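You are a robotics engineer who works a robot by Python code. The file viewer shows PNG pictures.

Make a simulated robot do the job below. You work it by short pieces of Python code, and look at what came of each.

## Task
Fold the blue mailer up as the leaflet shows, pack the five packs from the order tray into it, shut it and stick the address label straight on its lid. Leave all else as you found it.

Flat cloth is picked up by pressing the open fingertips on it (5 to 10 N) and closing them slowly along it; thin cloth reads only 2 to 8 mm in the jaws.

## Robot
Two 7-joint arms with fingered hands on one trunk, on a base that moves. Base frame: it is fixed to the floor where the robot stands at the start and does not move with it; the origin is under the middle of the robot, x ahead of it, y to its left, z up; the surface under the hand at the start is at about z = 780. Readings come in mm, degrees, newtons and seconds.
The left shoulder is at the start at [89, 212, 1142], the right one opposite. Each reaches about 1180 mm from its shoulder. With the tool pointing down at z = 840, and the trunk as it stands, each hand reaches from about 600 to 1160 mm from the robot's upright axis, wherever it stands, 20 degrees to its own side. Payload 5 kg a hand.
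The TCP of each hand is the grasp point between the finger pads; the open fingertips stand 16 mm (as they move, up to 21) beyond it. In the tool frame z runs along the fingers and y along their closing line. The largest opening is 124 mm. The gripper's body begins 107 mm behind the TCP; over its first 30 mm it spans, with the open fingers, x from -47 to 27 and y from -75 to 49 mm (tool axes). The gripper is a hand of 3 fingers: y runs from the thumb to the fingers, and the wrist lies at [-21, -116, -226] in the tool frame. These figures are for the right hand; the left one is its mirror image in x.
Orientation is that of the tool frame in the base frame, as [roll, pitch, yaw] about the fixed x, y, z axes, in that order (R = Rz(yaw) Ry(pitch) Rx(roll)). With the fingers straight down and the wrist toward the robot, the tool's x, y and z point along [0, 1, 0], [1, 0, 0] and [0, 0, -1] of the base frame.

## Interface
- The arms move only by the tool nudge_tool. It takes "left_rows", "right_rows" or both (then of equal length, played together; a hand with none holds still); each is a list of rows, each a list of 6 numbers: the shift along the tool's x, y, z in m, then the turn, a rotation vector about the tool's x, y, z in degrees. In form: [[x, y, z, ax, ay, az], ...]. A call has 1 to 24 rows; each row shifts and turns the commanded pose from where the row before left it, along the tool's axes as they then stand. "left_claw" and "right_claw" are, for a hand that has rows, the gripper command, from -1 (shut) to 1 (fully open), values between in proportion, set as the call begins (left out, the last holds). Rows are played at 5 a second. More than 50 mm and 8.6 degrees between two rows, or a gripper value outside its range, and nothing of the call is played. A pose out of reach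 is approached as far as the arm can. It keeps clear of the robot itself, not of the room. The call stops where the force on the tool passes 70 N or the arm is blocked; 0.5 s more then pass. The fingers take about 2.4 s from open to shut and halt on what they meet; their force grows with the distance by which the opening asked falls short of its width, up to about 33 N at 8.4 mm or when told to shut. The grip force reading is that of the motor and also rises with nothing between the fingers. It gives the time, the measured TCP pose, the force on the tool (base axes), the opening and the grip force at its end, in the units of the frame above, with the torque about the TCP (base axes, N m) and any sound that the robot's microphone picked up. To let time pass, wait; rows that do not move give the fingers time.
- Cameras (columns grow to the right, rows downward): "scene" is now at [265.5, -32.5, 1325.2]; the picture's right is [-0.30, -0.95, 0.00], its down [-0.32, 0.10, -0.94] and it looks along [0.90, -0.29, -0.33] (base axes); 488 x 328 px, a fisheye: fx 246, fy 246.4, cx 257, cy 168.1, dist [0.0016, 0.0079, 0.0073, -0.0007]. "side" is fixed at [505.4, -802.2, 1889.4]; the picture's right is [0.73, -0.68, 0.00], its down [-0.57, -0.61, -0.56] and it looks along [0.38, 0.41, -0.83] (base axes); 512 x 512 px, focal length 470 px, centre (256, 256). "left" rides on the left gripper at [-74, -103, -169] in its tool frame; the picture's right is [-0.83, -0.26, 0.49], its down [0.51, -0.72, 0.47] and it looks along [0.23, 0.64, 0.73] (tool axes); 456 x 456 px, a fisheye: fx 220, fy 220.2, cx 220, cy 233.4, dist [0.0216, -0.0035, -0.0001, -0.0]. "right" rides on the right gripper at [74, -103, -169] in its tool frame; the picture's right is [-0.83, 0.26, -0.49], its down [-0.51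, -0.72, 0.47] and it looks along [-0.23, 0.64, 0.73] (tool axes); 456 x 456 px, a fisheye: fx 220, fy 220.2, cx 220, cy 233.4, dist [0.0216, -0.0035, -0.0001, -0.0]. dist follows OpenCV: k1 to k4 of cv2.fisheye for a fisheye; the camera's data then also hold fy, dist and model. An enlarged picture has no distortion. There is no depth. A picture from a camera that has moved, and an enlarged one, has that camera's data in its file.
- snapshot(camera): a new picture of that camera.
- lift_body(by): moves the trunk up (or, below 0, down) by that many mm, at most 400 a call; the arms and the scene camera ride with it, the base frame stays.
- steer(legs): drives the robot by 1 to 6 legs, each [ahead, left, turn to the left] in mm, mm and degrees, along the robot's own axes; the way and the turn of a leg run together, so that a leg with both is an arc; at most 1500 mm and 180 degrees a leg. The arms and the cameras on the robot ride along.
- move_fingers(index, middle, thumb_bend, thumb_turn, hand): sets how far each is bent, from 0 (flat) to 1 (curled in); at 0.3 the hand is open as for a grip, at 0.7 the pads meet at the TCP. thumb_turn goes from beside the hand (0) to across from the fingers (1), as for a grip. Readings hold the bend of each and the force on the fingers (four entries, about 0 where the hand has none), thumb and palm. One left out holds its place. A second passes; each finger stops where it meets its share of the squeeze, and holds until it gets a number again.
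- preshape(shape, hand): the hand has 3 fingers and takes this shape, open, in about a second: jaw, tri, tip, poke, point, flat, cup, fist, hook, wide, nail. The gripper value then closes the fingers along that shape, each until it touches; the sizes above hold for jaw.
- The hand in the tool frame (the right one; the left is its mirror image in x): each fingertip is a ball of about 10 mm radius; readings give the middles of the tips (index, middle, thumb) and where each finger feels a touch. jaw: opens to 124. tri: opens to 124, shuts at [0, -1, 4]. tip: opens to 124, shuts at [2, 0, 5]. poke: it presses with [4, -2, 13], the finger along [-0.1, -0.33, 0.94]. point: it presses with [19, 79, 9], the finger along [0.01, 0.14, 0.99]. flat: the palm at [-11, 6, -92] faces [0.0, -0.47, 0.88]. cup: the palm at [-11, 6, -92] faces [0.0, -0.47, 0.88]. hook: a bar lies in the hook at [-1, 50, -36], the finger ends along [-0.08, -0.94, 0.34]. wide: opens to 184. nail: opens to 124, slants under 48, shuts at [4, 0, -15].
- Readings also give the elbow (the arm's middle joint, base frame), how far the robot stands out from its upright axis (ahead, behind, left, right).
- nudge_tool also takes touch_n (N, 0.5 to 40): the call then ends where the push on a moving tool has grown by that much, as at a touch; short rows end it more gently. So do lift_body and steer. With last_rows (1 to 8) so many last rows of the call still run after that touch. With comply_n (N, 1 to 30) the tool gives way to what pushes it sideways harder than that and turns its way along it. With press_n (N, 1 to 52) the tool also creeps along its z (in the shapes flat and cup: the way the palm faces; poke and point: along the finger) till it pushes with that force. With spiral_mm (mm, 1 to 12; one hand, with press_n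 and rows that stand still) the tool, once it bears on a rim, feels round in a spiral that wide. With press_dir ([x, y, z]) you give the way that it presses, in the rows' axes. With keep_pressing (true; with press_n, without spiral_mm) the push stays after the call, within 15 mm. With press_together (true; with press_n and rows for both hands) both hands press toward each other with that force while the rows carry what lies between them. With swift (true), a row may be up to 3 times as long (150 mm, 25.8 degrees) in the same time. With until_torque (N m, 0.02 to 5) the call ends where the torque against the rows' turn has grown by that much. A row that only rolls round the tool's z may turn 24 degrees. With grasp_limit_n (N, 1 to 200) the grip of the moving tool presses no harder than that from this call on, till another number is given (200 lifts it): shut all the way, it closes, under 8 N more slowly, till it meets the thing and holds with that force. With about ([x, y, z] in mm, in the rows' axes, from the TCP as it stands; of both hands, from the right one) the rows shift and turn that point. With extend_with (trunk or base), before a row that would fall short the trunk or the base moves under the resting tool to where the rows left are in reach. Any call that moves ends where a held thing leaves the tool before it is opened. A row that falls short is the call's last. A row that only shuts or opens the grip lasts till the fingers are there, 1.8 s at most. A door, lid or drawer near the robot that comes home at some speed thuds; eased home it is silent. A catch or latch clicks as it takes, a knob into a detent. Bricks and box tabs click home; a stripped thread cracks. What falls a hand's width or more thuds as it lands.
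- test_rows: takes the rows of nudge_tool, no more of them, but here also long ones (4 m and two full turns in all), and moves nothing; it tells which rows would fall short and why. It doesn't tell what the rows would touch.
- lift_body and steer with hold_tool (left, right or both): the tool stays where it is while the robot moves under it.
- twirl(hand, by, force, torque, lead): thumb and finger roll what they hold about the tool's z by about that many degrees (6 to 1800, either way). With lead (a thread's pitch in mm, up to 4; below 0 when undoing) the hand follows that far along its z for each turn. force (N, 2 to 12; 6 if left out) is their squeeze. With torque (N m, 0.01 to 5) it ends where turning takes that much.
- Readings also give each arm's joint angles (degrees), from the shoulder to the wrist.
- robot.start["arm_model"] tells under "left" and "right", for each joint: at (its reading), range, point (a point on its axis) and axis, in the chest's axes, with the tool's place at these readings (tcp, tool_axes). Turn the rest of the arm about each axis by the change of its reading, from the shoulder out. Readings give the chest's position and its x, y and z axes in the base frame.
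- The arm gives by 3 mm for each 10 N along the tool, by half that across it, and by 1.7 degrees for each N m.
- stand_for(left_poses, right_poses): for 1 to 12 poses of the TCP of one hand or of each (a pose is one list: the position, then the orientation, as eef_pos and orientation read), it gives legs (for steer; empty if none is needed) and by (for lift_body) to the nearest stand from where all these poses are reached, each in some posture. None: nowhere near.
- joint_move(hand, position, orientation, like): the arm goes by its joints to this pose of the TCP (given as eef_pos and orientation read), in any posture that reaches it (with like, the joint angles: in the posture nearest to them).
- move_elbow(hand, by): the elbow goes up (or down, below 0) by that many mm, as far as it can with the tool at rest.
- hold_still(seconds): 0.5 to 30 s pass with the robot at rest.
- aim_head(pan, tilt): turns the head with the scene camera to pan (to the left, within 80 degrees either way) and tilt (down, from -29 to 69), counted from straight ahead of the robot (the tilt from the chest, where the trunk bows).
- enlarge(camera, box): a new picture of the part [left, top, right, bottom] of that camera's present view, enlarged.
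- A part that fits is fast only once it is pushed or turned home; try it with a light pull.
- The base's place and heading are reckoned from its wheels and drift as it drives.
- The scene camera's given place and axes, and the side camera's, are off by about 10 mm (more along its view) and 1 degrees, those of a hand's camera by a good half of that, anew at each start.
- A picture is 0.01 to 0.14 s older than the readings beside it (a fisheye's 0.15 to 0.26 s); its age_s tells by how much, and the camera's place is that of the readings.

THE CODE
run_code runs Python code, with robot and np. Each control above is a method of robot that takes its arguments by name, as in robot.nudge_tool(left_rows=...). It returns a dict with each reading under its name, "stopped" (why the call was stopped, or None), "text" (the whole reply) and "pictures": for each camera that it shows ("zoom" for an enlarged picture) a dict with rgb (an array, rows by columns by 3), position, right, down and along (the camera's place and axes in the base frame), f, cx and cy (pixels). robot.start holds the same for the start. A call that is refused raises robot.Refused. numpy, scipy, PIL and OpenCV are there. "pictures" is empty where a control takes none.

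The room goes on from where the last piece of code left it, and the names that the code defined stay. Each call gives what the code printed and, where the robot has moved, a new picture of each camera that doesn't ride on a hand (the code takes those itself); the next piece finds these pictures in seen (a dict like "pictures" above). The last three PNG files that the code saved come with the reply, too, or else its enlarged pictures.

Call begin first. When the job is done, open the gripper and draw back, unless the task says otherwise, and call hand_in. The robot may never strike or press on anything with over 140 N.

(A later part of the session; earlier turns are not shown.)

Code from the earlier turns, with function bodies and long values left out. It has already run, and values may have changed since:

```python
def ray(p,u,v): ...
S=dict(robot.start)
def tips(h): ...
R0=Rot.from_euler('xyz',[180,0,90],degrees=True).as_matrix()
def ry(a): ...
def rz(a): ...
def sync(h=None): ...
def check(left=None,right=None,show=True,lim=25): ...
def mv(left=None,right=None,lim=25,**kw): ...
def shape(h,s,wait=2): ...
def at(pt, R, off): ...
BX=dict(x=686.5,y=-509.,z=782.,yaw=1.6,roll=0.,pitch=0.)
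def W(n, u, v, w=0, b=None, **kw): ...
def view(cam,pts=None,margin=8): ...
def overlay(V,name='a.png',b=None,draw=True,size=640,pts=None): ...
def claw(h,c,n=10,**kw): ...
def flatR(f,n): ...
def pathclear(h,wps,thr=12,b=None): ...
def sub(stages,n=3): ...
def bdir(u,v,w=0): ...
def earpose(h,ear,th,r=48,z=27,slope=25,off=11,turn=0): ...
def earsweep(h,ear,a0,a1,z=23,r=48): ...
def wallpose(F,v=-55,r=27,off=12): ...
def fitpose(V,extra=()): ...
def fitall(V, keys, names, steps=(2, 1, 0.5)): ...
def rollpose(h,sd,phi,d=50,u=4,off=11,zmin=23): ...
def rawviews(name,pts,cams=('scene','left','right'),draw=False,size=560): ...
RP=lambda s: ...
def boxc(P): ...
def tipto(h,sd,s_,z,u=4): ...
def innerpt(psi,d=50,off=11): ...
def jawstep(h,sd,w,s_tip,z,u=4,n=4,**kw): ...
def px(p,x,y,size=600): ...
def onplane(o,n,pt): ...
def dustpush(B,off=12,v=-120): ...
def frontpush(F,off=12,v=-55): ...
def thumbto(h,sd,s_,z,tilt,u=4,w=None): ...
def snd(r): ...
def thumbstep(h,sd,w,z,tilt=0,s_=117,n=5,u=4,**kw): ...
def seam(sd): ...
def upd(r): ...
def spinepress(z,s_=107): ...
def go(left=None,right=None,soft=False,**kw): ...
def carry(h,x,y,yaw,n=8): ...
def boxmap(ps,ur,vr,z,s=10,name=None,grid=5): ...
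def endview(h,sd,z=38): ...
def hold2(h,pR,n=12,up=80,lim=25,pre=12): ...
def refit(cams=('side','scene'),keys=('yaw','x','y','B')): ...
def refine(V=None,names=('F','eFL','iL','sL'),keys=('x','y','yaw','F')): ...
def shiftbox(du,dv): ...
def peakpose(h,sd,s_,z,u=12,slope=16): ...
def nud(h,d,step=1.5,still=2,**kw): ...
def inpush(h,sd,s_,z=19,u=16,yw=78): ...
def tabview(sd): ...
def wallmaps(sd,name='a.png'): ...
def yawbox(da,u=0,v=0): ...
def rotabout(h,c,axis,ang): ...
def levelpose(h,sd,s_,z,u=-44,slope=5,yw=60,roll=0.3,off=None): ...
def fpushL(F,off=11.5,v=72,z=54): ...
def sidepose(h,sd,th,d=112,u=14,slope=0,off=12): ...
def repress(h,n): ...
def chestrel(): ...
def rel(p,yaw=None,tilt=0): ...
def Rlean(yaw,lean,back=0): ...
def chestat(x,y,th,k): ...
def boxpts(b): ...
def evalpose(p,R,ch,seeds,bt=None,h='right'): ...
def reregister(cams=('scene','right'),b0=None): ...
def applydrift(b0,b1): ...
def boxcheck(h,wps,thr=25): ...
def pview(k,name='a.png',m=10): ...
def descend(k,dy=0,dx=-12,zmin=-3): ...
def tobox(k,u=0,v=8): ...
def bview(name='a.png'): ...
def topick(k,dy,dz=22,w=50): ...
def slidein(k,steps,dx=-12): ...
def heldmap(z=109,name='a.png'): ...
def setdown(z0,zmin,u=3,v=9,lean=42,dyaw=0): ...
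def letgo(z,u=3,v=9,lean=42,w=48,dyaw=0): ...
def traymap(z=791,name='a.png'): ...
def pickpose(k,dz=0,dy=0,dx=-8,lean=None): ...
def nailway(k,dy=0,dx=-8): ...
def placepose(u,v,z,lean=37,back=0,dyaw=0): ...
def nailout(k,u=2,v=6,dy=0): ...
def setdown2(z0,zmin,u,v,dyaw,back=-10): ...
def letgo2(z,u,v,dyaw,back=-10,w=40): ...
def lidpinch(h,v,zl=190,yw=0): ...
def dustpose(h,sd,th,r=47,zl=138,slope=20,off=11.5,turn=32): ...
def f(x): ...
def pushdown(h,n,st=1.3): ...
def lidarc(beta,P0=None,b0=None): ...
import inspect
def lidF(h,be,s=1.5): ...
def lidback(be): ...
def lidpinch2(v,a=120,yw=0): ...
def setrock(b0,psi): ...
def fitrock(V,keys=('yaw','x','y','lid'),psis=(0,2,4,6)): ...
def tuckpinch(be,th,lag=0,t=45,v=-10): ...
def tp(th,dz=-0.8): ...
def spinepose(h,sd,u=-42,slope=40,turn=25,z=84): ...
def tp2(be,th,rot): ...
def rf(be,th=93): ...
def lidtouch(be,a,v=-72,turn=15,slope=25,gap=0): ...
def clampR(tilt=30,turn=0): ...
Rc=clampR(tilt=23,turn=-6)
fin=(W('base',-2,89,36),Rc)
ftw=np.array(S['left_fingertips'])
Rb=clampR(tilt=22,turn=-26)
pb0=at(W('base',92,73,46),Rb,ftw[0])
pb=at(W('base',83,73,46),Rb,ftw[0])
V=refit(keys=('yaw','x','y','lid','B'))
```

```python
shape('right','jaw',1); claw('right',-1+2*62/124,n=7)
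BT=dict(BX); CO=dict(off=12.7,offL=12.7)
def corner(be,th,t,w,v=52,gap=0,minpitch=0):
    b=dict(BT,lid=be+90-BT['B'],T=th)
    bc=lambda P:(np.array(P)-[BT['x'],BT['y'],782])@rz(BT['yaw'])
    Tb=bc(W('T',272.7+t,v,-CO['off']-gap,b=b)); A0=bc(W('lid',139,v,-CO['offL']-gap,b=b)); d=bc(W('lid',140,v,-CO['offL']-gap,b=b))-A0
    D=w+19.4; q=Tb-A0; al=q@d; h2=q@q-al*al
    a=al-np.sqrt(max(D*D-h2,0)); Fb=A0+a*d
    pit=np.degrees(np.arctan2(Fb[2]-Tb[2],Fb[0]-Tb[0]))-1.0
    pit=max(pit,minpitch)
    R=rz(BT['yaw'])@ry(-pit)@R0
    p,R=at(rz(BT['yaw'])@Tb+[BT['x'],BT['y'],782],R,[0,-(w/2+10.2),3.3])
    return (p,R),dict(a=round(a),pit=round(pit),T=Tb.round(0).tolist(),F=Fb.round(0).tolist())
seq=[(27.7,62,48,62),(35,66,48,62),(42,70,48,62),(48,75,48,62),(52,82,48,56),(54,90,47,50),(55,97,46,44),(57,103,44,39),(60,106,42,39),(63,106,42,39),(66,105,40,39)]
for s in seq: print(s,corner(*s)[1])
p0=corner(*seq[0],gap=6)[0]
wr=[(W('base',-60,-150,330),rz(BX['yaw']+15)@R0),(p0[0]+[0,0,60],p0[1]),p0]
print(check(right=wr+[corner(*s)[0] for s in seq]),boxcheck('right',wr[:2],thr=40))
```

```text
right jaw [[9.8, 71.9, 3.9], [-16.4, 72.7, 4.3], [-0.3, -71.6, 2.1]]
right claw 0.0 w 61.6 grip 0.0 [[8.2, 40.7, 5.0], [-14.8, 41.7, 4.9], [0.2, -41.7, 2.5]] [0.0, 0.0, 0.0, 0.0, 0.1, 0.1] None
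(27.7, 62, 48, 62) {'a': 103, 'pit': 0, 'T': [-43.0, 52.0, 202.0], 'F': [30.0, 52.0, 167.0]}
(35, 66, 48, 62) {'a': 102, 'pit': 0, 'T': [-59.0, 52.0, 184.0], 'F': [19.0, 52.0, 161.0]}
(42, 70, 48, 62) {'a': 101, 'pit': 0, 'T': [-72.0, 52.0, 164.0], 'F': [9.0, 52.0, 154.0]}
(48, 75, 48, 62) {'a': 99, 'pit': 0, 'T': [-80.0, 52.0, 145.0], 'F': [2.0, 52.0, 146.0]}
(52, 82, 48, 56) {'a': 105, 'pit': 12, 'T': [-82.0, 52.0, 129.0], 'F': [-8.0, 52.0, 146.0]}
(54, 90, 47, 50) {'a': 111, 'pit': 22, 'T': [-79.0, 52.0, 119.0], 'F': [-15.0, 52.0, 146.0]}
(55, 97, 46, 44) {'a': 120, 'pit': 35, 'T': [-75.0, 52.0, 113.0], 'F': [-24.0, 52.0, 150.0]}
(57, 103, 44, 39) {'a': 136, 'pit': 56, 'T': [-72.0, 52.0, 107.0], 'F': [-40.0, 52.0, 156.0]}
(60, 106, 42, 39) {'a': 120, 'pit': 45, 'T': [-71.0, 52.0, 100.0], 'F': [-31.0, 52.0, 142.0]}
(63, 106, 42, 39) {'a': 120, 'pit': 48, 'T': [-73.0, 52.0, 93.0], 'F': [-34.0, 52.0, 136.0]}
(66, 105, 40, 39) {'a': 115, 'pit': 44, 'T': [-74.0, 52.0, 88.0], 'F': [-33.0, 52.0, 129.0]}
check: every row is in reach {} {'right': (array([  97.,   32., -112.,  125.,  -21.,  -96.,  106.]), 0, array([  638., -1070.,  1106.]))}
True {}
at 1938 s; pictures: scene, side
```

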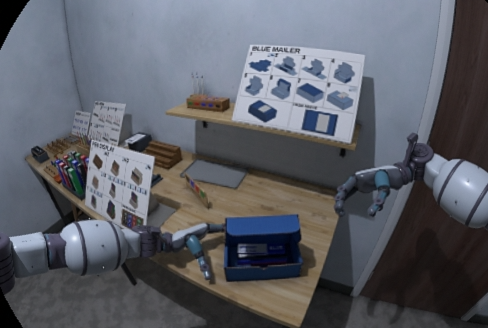

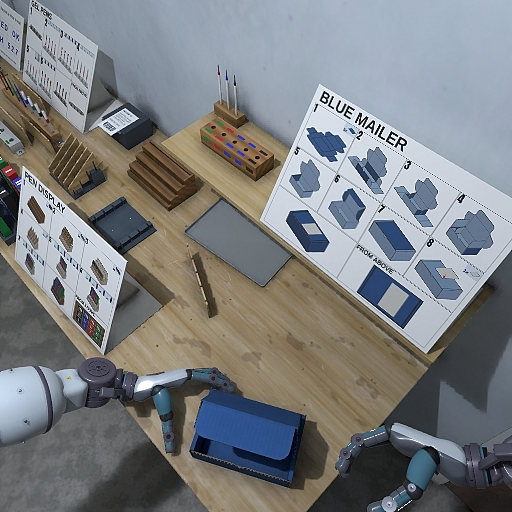

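```python
claw('right',-1+2*52/124,n=4); print(S['right_fingertips'])
seq=[(27.7,62,46,52),(35,66,46,52),(42,70,46,52),(48,75,46,52),(52,82,46,52),(54,90,46,52),(55,97,45,52),(57,103,44,52),(60,106,42,52),(63,106,42,52),(66,105,40,52)]
for s in seq: print(s,corner(*s)[1])
p0=corner(*seq[0],gap=6)[0]
wr=[(W('base',-60,-150,330),rz(BX['yaw']+15)@R0),(p0[0]+[0,0,60],p0[1]),p0]
mv(right=wr,step=20,astep=5,quiet=True)
def FF(): return ((np.array(S['right_mean force'])@rz(BT['yaw'])).round(1).tolist(),S['right_finger forces'],S['left_finger forces'][:2])
for s in seq[:4]:
    go(right=corner(*s)[0],step=4,astep=3,still=2,quiet=True); print(s,FF())
    if max(S['right_finger forces'])>7: break
BX.update(lid=s[0]+90-BX['B'],T=s[1])
V=[view('side'),view('scene'),view('left')]
b=fitrock(V,keys=('yaw','x','y','lid','T'),psis=(0,)); overlay(V,'a.png',b=b,size=590)
```

```text
right claw -0.16129032258064513 w 52.4 grip 0.1 [[7.5, 35.0, 5.0], [-15.2, 35.1, 5.3], [0.3, -36.9, 3.4]] [0.1, 0.0, 0.0, 0.1, 0.0, 0.0] None
[[7.5, 35.0, 5.0], [-15.2, 35.1, 5.3], [0.3, -36.9, 3.4]]
(27.7, 62, 46, 52) {'a': 113, 'pit': 0, 'T': [-41.0, 52.0, 202.0], 'F': [26.0, 52.0, 177.0]}
(35, 66, 46, 52) {'a': 113, 'pit': 0, 'T': [-57.0, 52.0, 184.0], 'F': [13.0, 52.0, 170.0]}
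(42, 70, 46, 52) {'a': 112, 'pit': 0, 'T': [-70.0, 52.0, 165.0], 'F': [1.0, 52.0, 162.0]}
(48, 75, 46, 52) {'a': 111, 'pit': 6, 'T': [-78.0, 52.0, 146.0], 'F': [-7.0, 52.0, 154.0]}
(52, 82, 46, 52) {'a': 109, 'pit': 13, 'T': [-80.0, 52.0, 130.0], 'F': [-11.0, 52.0, 148.0]}
(54, 90, 46, 52) {'a': 106, 'pit': 18, 'T': [-79.0, 52.0, 120.0], 'F': [-11.0, 52.0, 143.0]}
(55, 97, 45, 52) {'a': 100, 'pit': 20, 'T': [-75.0, 52.0, 114.0], 'F': [-8.0, 52.0, 139.0]}
(57, 103, 44, 52) {'a': 95, 'pit': 21, 'T': [-72.0, 52.0, 107.0], 'F': [-6.0, 52.0, 133.0]}
(60, 106, 42, 52) {'a': 91, 'pit': 21, 'T': [-71.0, 52.0, 100.0], 'F': [-5.0, 52.0, 127.0]}
(63, 106, 42, 52) {'a': 91, 'pit': 24, 'T': [-73.0, 52.0, 93.0], 'F': [-8.0, 52.0, 123.0]}
(66, 105, 40, 52) {'a': 90, 'pit': 25, 'T': [-74.0, 52.0, 88.0], 'F': [-10.0, 52.0, 119.0]}
(27.7, 62, 46, 52) ([-0.0, 0.1, 0.5], [0.1, 0.0, 0.0, 0.1, 0.6, 0.1], [0.1, 0.1])
(35, 66, 46, 52) ([0.1, 0.3, 0.7], [0.1, 0.0, 0.0, 0.0, 0.7, 0.1], [0.1, 0.1])
(42, 70, 46, 52) ([0.4, -0.2, 1.1], [0.3, 0.9, 0.0, 0.0, 0.6, 0.0], [0.0, 0.0])
(48, 75, 46, 52) ([-0.1, 0.3, 2.2], [0.7, 1.2, 0.0, 0.0, 0.8, 0.1], [0.1, 0.0])
{'pitch': 0.2, 'yaw': 31.7, 'x': 652.7, 'y': -602.1, 'lid': 46.1, 'T': 73.9}
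at 1953 s; pictures: scene, side, a.png
```

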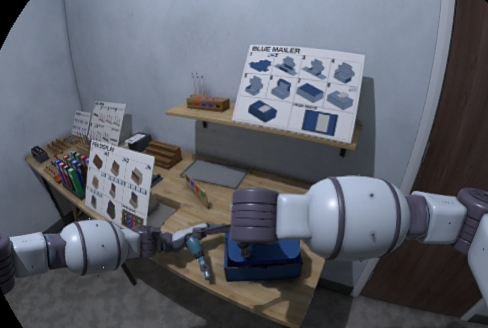

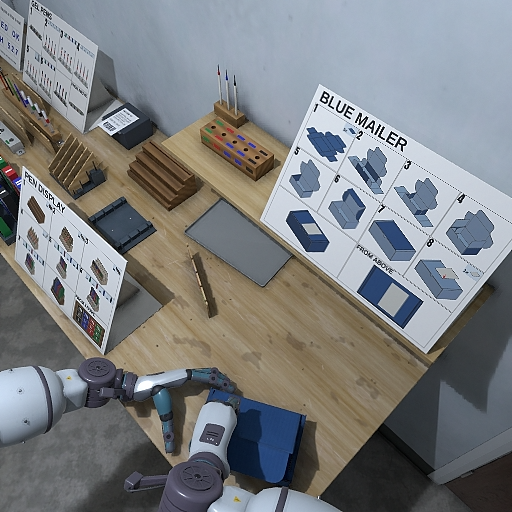

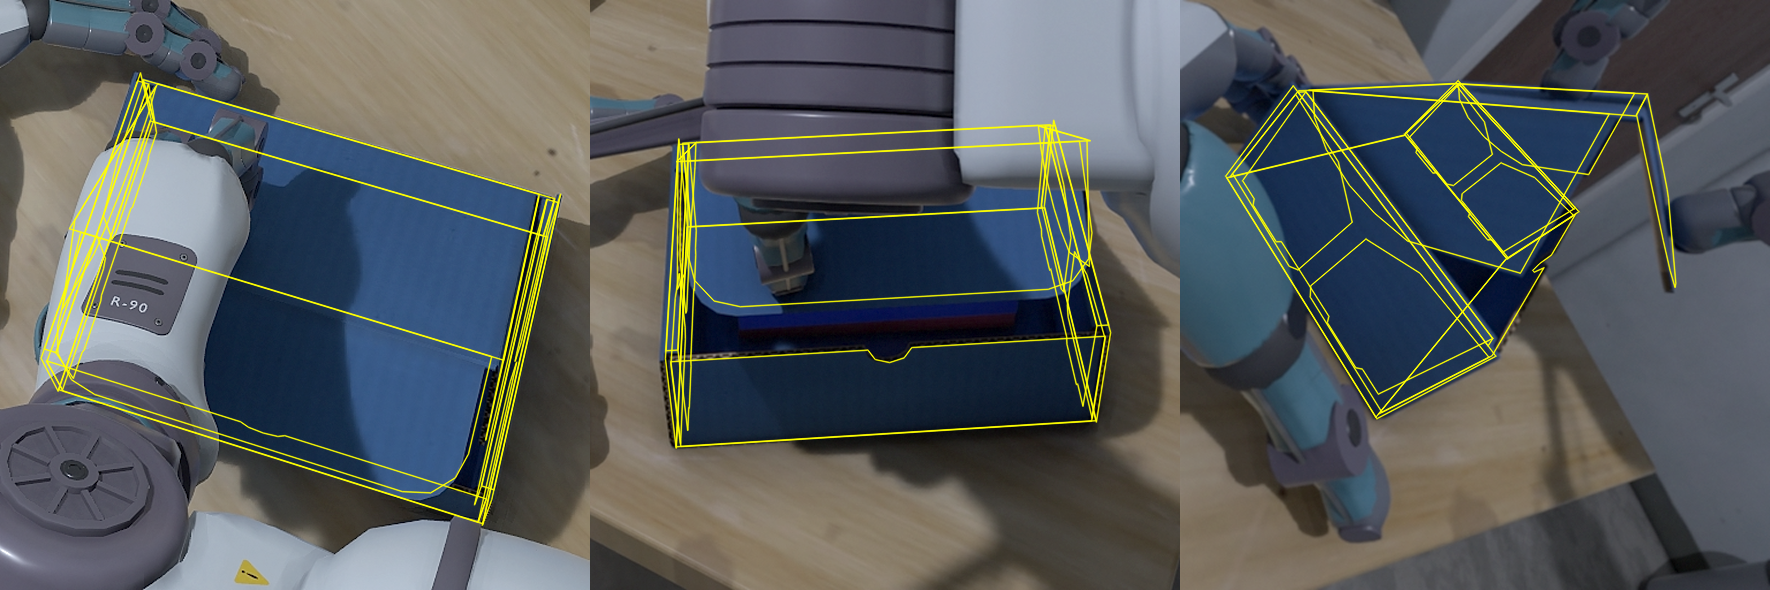

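```python
for s in seq[4:7]:
    go(right=corner(*s)[0],step=3,astep=2,still=2,quiet=True); print(s,FF())
    if max(S['right_finger forces'])>8: break
BX.update(lid=s[0]+90-BX['B'],T=s[1])
V=[view('side'),view('scene'),view('left')]
b=fitrock(V,keys=('yaw','x','y','lid','T'),psis=(0,)); overlay(V,'a.png',b=b,size=590)
def tipview(name='b.png',draw=False):
    pts=[W('base',u,v,z) for u in(-85,-45) for v in(60,105) for z in(55,115)]
    Z=[view('left',pts,margin=3),view('right',pts,margin=3),view('side',[W('base',u,v,z) for u in(-85,-45) for v in(-60,-110) for z in(55,125)],margin=3)]
    overlay(Z,name,size=590,draw=draw); return Z
Z=tipview()
```

```text
(52, 82, 46, 52) ([-0.7, -0.8, 1.9], [0.0, 0.1, 0.0, 0.1, 1.7, 0.0], [0.0, 0.0])
(54, 90, 46, 52) ([-1.3, -0.0, 2.0], [0.1, 0.0, 0.1, 0.0, 2.4, 0.0], [0.0, 0.0])
(55, 97, 45, 52) ([-1.6, -0.1, 2.3], [0.3, 0.0, 0.0, 0.1, 2.4, 0.1], [0.2, 0.1])
{'pitch': 0.0, 'yaw': 31.4, 'x': 657.3, 'y': -600.4, 'lid': 55.1, 'T': 99.4}
at 1957 s; pictures: scene, side, a.png, b.png
```

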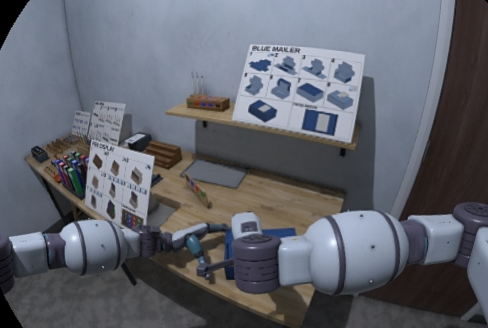

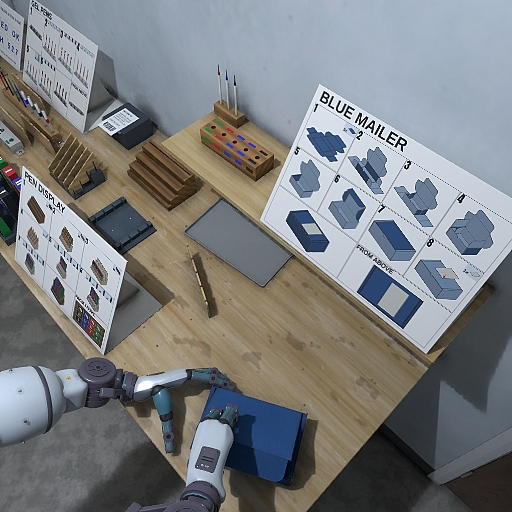

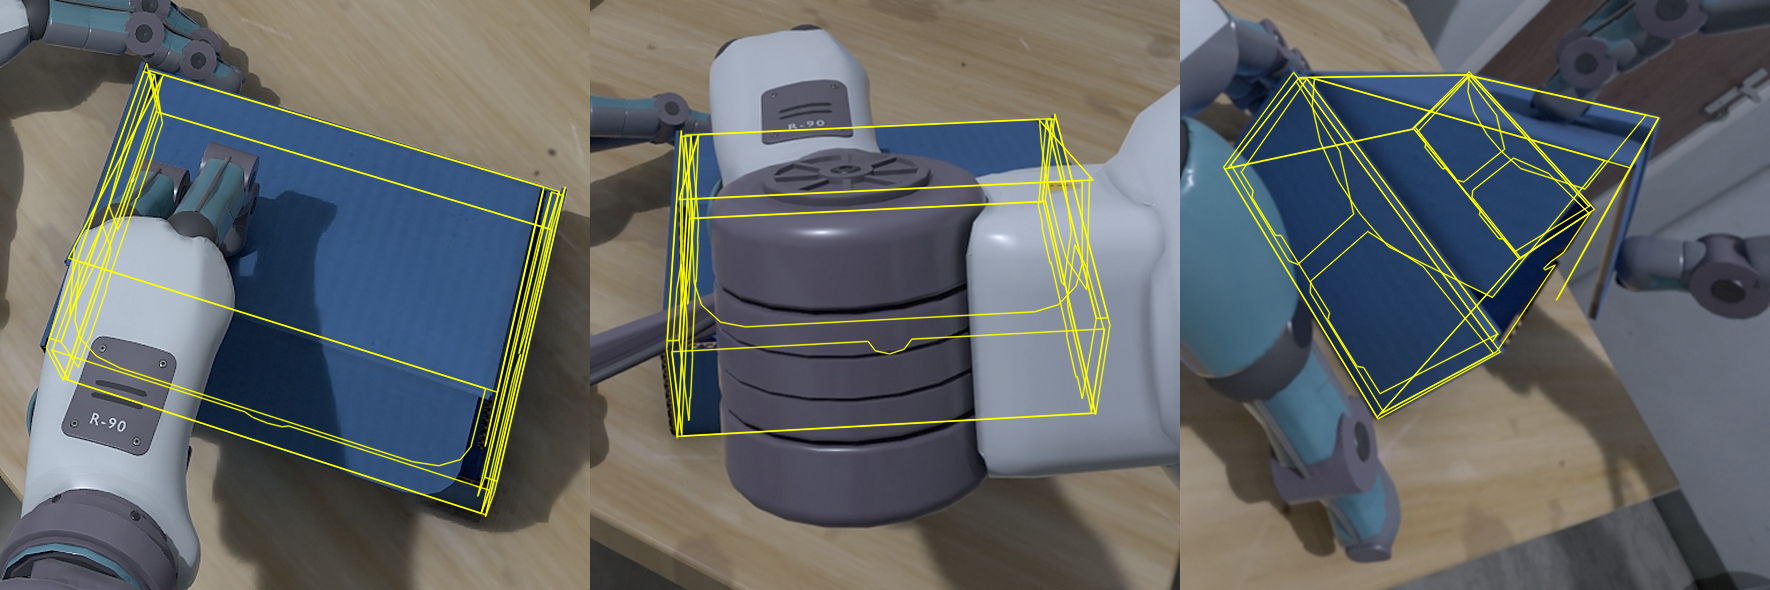

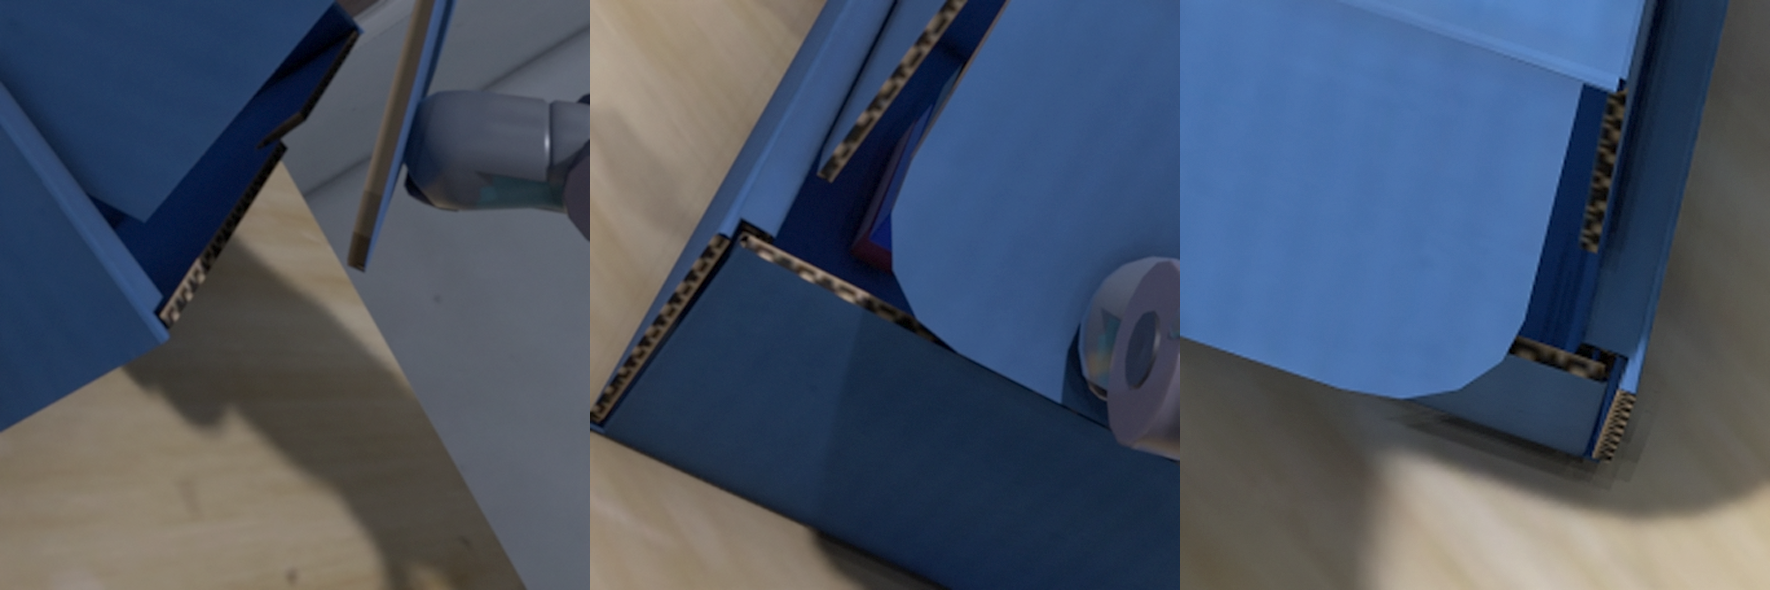

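```python
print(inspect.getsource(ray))
def uz(p,pix,v,size=590):
    s=p['rgb'].shape[0]/size; d=ray(p,(np.array(pix,float)+0.5)*s-0.5); d=np.array(d).reshape(-1)[-3:]
    o=boxc(p['position']); dd=d@rz(BX['yaw']); k=(v-o[1])/dd[1]; q=o+k*dd; return q[[0,2]].round(1)
BX.update(b); BX['pitch']=0; BX['z']=782.
print(boxc(Z[0]['position']))
print('tip in',uz(Z[0],(348,268),68.5),'tip out',uz(Z[0],(364,271),68.5))
print('wall in',uz(Z[0],(160,316),104),'wall out',uz(Z[0],(172,323),104), 'notch',uz(Z[0],(287,148),10.5))
print('tuck side in', uz(Z[0],(417,0),91.5),uz(Z[0],(367,190),91.5),'out',uz(Z[0],(436,0),91.5),uz(Z[0],(385,194),91.5))
print('ridge',uz(V[2],(1645-1180,172),96.7), boxc(tips('right')).round(1))
```

```text
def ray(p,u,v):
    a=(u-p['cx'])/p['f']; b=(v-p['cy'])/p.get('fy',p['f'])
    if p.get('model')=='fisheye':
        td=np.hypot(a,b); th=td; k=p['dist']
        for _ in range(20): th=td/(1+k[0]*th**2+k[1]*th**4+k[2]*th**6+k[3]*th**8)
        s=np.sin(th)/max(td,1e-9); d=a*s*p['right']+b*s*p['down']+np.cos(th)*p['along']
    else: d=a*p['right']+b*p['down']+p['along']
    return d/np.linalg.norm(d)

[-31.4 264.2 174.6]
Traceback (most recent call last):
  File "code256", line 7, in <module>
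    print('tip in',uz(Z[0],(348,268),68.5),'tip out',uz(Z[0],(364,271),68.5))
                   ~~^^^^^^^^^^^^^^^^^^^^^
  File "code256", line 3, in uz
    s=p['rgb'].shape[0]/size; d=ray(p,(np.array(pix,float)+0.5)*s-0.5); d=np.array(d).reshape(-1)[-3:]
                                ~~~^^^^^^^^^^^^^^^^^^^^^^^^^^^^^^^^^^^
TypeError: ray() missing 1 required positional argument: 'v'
at 1957 s; pictures: none, as the robot has not moved
```

```python
def uz(p,pix,v,size=590):
    s=p['rgb'].shape[0]/size; d=ray(p,*((np.array(pix,float)+0.5)*s-0.5))
    o=boxc(p['position']); dd=d@rz(BX['yaw']); k=(v-o[1])/dd[1]; q=o+k*dd; return q[[0,2]].round(1)
print('tip in',uz(Z[0],(348,268),68.5),'tip out',uz(Z[0],(364,271),68.5))
print('wall in',uz(Z[0],(160,316),104),'wall out',uz(Z[0],(172,323),104), 'notch',uz(Z[0],(287,148),10.5))
print('tuck side in', uz(Z[0],(417,0),91.5),uz(Z[0],(367,190),91.5),'out',uz(Z[0],(436,0),91.5),uz(Z[0],(385,194),91.5))
print('ridge',uz(V[2],(1645-1180,172),96.7), boxc(tips('right')).round(1))
```

```text
tip in [-83.5  89.3] tip out [-85.1  91.3]
wall in [-67.3  72.6] wall out [-69.1  73.7] notch [-69.8  71.8]
tuck side in [-49.6 136.4] [-68.9 110.4] out [-51.1 138.4] [-70.6 112.2]
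ridge [-47.9 147.2] [[-12.8  62.5 133.9]
 [-11.6  38.8 134.5]
 [-82.   53.1 112.7]]
at 1957 s; pictures: none, as the robot has not moved
```

```python
BT=dict(BX); OFF=np.array([1.5,0,1.0])
def cgo(s,step=2.5):
    (p,R),info=corner(*s); go(right=(p+rz(BT['yaw'])@OFF,R),step=step,astep=2,still=3,quiet=True); print(s,FF(),boxc(tips('right'))[2].round(1))
for s in [(56,95,45,52),(56.5,100,44,52),(57,104,44,52)]:
    cgo(s)
    if max(S['right_finger forces'])>8: break
BX.update(lid=57,T=100)
V=[view('side'),view('scene')]
b=fitrock(V,keys=('yaw','x','y','lid'),psis=(0,)); overlay(V,'a.png',b=b,size=590)
Z=tipview()
```

```text
(56, 95, 45, 52) ([-2.3, 0.2, 2.0], [0.0, 0.0, 0.0, 0.1, 2.9, 0.0], [0.9, 0.0]) [-77.3  54.2 111.3]
(56.5, 100, 44, 52) ([-2.3, -0.5, 1.7], [0.1, 0.0, 0.0, 0.0, 2.9, 0.1], [1.2, 0.0]) [-75.9  51.8 108.5]
(57, 104, 44, 52) ([-2.4, 0.2, 1.9], [0.1, 0.0, 0.0, 0.0, 3.3, 0.0], [1.6, 0.1]) [-72.5  53.2 105.8]
{'pitch': 0.0, 'yaw': 31.4, 'x': 660.9, 'y': -598.6, 'lid': 59.6}
at 1961 s; pictures: scene, side, a.png, b.png
```

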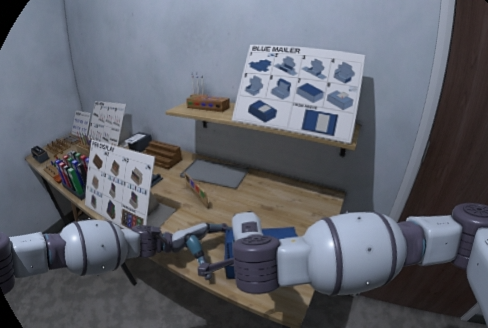

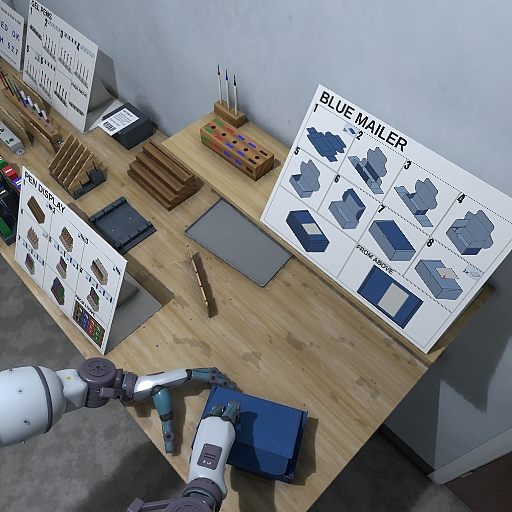

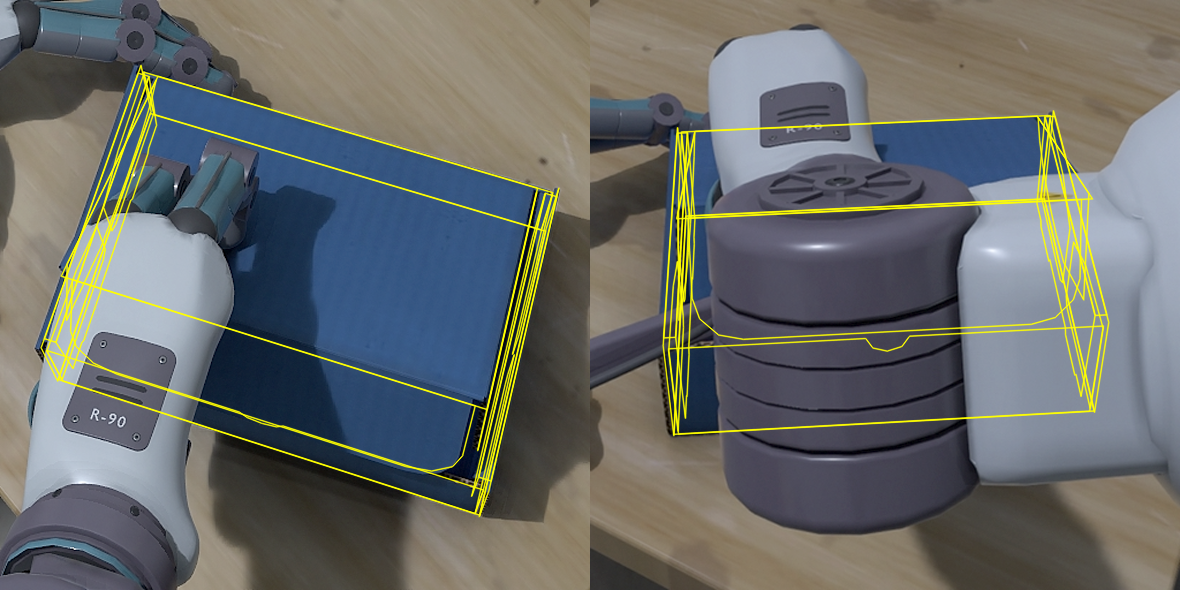

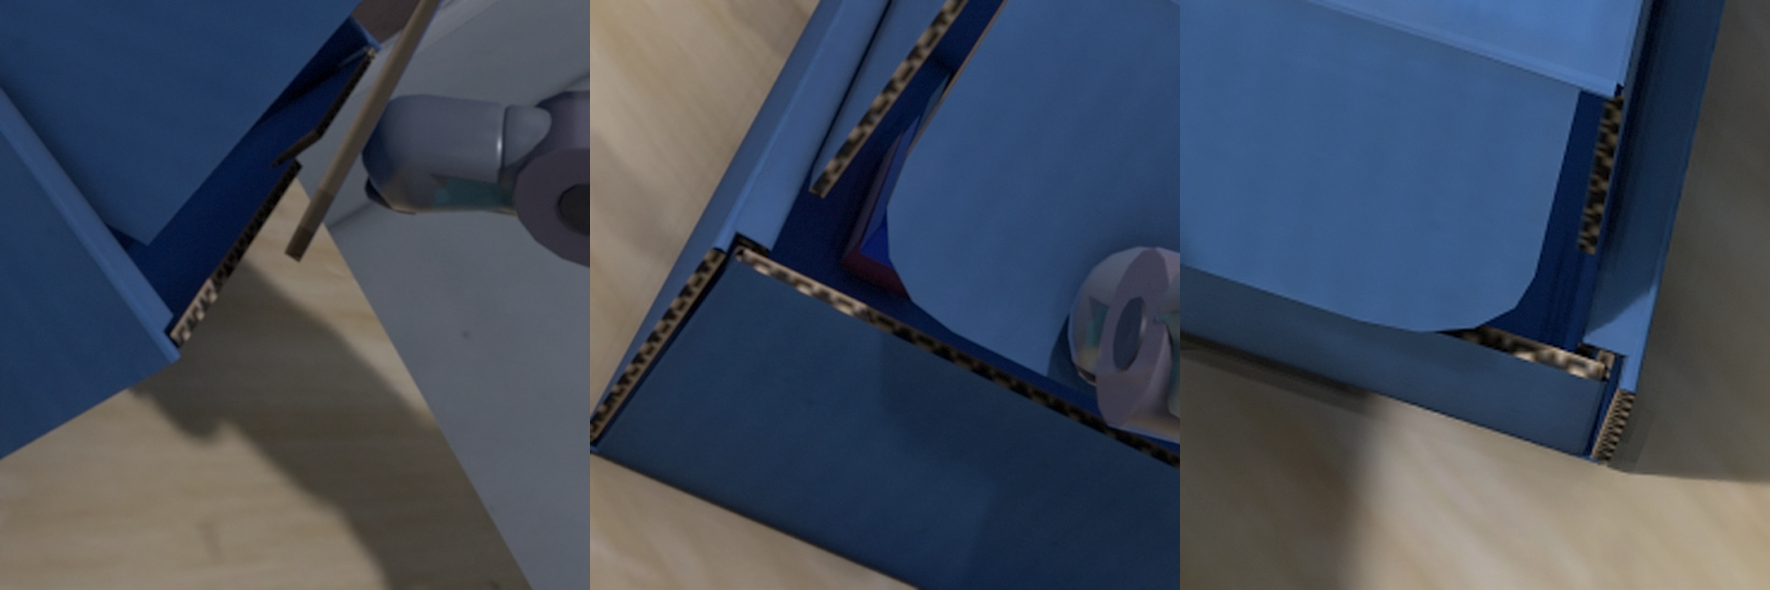

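```python
BX.update(b); BX['pitch']=0; BX['z']=782.
print('tip in',uz(Z[0],(285,253),68.5),'tip out',uz(Z[0],(300,261),68.5))
print('wall in',uz(Z[0],(171,333),104),'wall out',uz(Z[0],(183,341),104), 'notch',uz(Z[0],(301,166),10.5))
print('tuck side out', uz(Z[0],(437,0),91.5),uz(Z[0],(335,195),91.5))
print(boxc(tips('right')).round(1),boxc(tips('left')).round(1))
```

```text
tip in [-73.4  81.7] tip out [-75.8  83.1]
wall in [-68.2  73.2] wall out [-70.1  74.2] notch [-70.3  71.9]
tuck side out [-49.9 138.2] [-65.4 105.9]
[[ -8.4  61.7 129.8]
 [ -7.3  38.  130.4]
 [-76.5  53.5 105.8]] [[ 76.   75.1  45.4]
 [ 78.6  83.   23.8]
 [-79.6 165.3  29.9]]
at 1961 s; pictures: none, as the robot has not moved
```

```python
BT=dict(BX)
cgo((58.2,105,43.5,52),step=1.5)
Z=tipview()
```

```text
(58.2, 105, 43.5, 52) ([-3.0, 0.5, 1.8], [0.0, 0.0, 0.1, 0.0, 3.0, 0.0], [1.4, 0.0]) [-72.   51.5 102.2]
at 1962 s; pictures: scene, side, b.png
```

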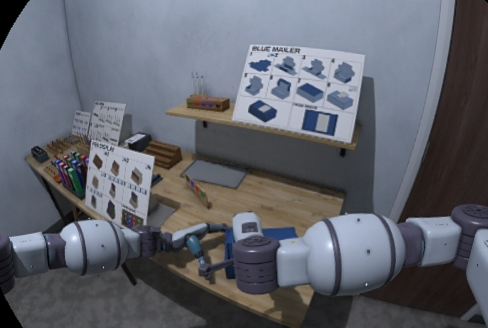

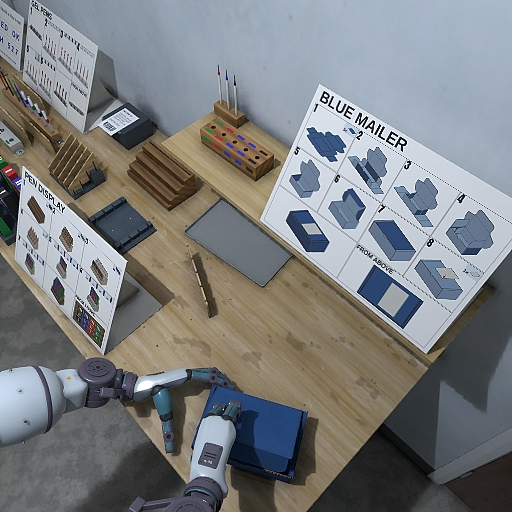

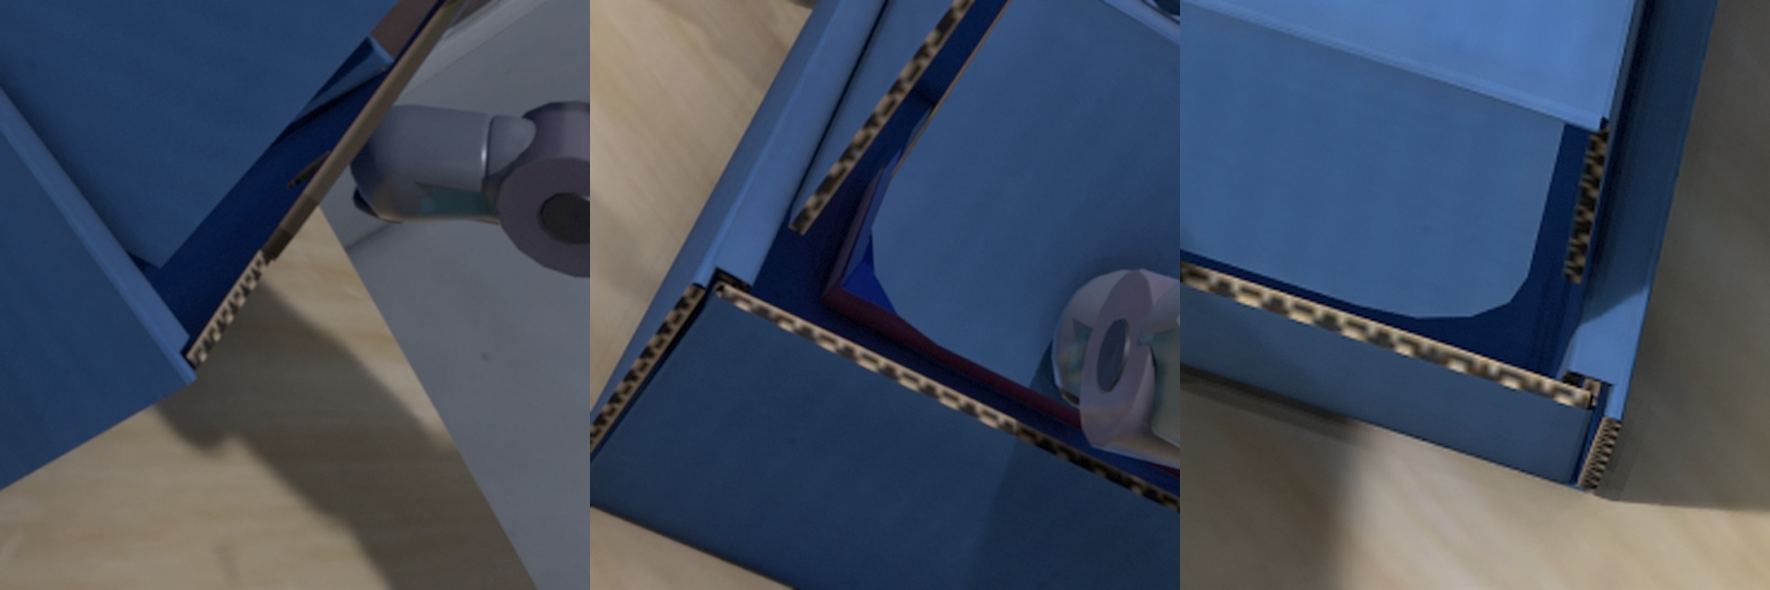

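```python
print('tip in',uz(Z[0],(262,250),68.5),'tip out',uz(Z[0],(277,258),68.5))
print('wall in',uz(Z[0],(187,354),104),'wall out',uz(Z[0],(198,362),104))
print('tuck side out', uz(Z[0],(460,0),91.5),uz(Z[0],(318,200),91.5))
pts=[W('base',u,v,z) for u in(-74,-62) for v in(65,104) for z in(66,84)]
z=view('left',pts,margin=2); overlay([z],'a.png',size=900,draw=False)
```

```text
tip in [-66.3  78.3] tip out [-68.8  79.7]
wall in [-68.   73.3] wall out [-69.8  74.1]
tuck side out [-48.1 140.5] [-60.7 103. ]
at 1962 s; pictures: a.png
```

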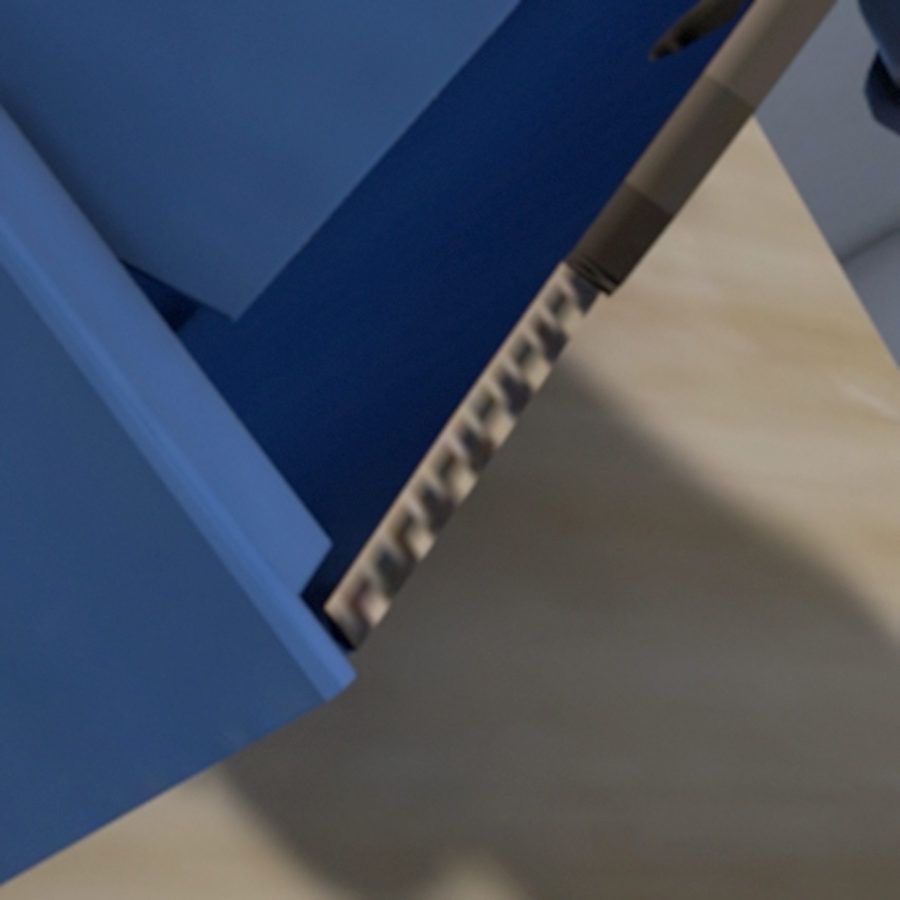

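```python
for s in [(59,107.5,43.5,52),(61,108,43,52),(63,108,42.5,52),(65,107.5,42,52)]:
    cgo(s,step=1.5)
    if S['right_mean force'][2]>6: break
Z=tipview()
```

```text
(59, 107.5, 43.5, 52) ([-2.7, 0.2, 1.8], [0.0, 0.0, 0.1, 0.0, 2.7, 0.0], [1.6, 0.1]) [-70.3  53.2 100.4]
(61, 108, 43, 52) ([-2.3, 0.4, 2.0], [0.1, 0.0, 0.1, 0.1, 2.7, 0.0], [1.7, 0.0]) [-70.5  52.7  94.2]
(63, 108, 42.5, 52) ([-1.5, -0.6, 2.1], [0.7, 0.5, 0.0, 0.0, 2.1, 0.1], [1.6, 0.0]) [-72.6  51.9  92.7]
(65, 107.5, 42, 52) ([-1.9, -0.6, 1.6], [0.7, 0.6, 0.0, 0.0, 2.0, 0.0], [1.6, 0.1]) [-73.3  53.   86.2]
at 1967 s; pictures: scene, side, b.png
```

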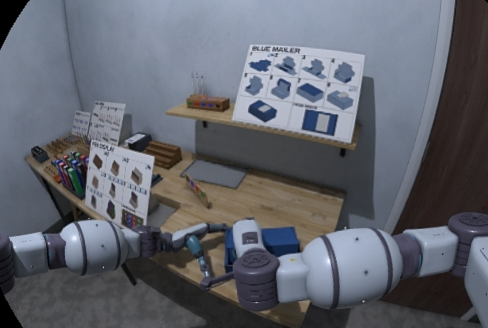

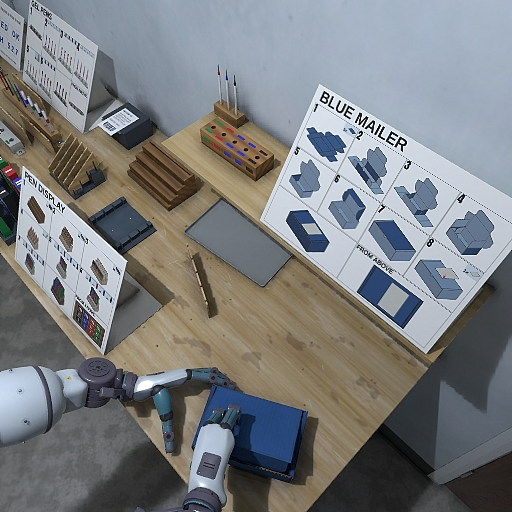

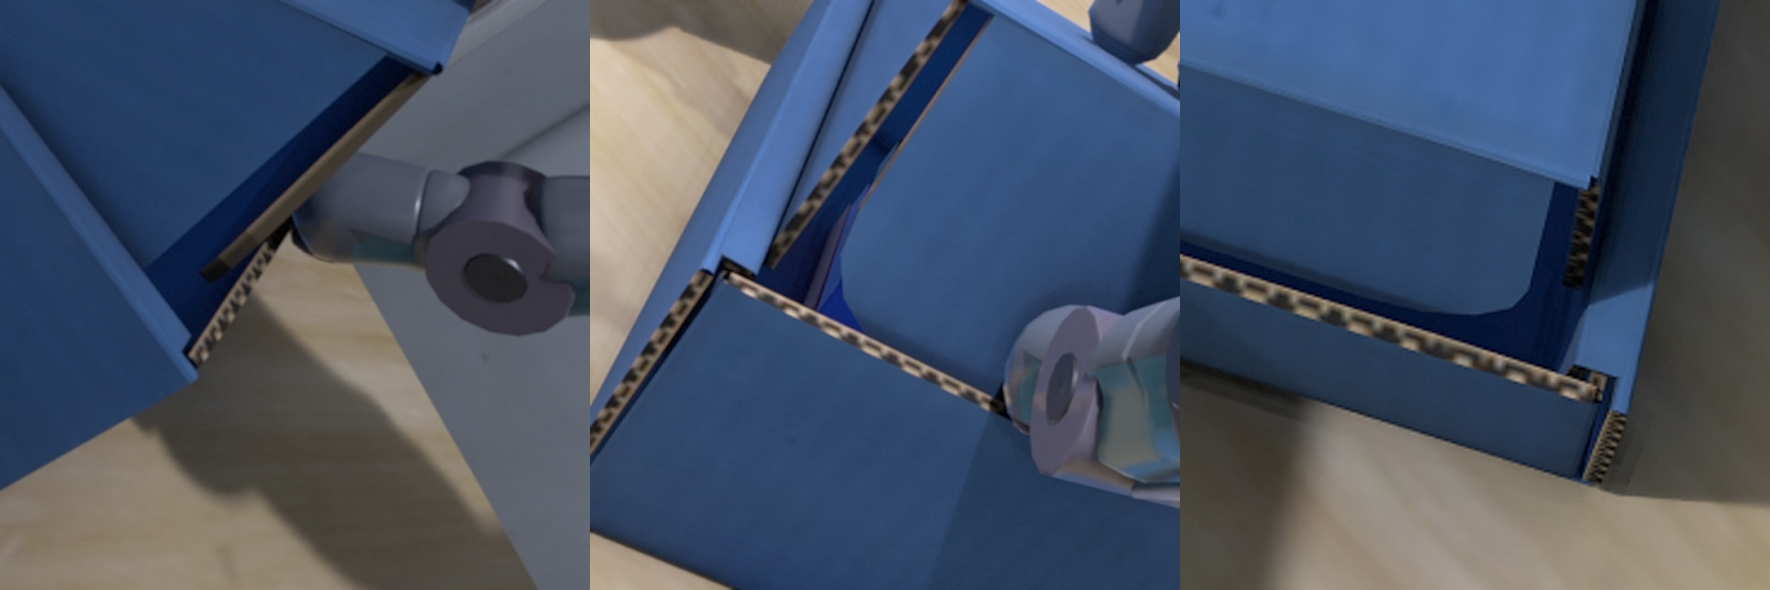

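```python
def fpress(be,a,pit,v=52,w=52,dz=0):
    b=dict(BT,lid=be+90-BT['B']); Fb=W('lid',139+a,v,-12.7,b=b)+[0,0,dz]
    return at(Fb,rz(BT['yaw'])@ry(-pit)@R0,[0,w/2+9.2,5])
print(corner(65,107.5,42,52)[1])
for be,a,pit in [(67,91,21),(70,92,15),(74,93,8),(78,94,2),(82,95,0),(86,96,0),(89,96,0)]:
    go(right=fpress(be,a,pit),step=2.5,astep=2,still=2,quiet=True); print(be,FF(),boxc(tips('right')).round(0).tolist())
    if S['right_mean force'][2]>9: break
BX.update(lid=be+90-BX['B'],T=92)
Z=tipview()
V=[view('side'),view('left')]; overlay(V,'a.png',size=700,draw=False)
```

```text
{'a': 90, 'pit': 26, 'T': [-72.0, 52.0, 87.0], 'F': [-9.0, 52.0, 120.0]}
67 ([1.5, 0.4, 2.4], [0.5, 0.9, 0.0, 0.0, 0.1, 0.1], [0.0, 0.0]) [[-13.0, 60.0, 118.0], [-12.0, 37.0, 117.0], [-81.0, 52.0, 94.0]]
70 ([1.5, 0.1, 3.0], [0.1, 1.1, 0.1, 0.0, 0.0, 0.0], [0.1, 0.0]) [[-15.0, 59.0, 114.0], [-15.0, 37.0, 114.0], [-86.0, 51.0, 97.0]]
74 ([1.1, -1.4, 1.7], [0.0, 1.0, 0.0, 0.1, 0.0, 0.0], [0.0, 0.1]) [[-18.0, 58.0, 108.0], [-20.0, 35.0, 108.0], [-91.0, 51.0, 100.0]]
78 ([1.2, -0.3, 1.6], [0.0, 2.1, 0.1, 0.0, 0.1, 0.0], [0.0, 0.1]) [[-22.0, 59.0, 101.0], [-22.0, 36.0, 101.0], [-96.0, 52.0, 101.0]]
82 ([0.8, 0.0, 2.1], [0.0, 2.1, 0.0, 0.0, 0.0, 0.1], [0.0, 0.1]) [[-25.0, 59.0, 96.0], [-25.0, 36.0, 96.0], [-98.0, 52.0, 98.0]]
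86 ([1.5, -1.3, 3.9], [1.3, 2.0, 0.0, 0.1, 0.1, 0.0], [0.0, 0.1]) [[-27.0, 61.0, 90.0], [-28.0, 37.0, 90.0], [-101.0, 53.0, 92.0]]
89 ([1.1, -0.4, 3.0], [3.0, 0.0, 0.1, 0.0, 0.0, 0.0], [0.0, 0.1]) [[-28.0, 63.0, 84.0], [-28.0, 38.0, 85.0], [-102.0, 53.0, 87.0]]
at 1976 s; pictures: scene, side, b.png, a.png
```

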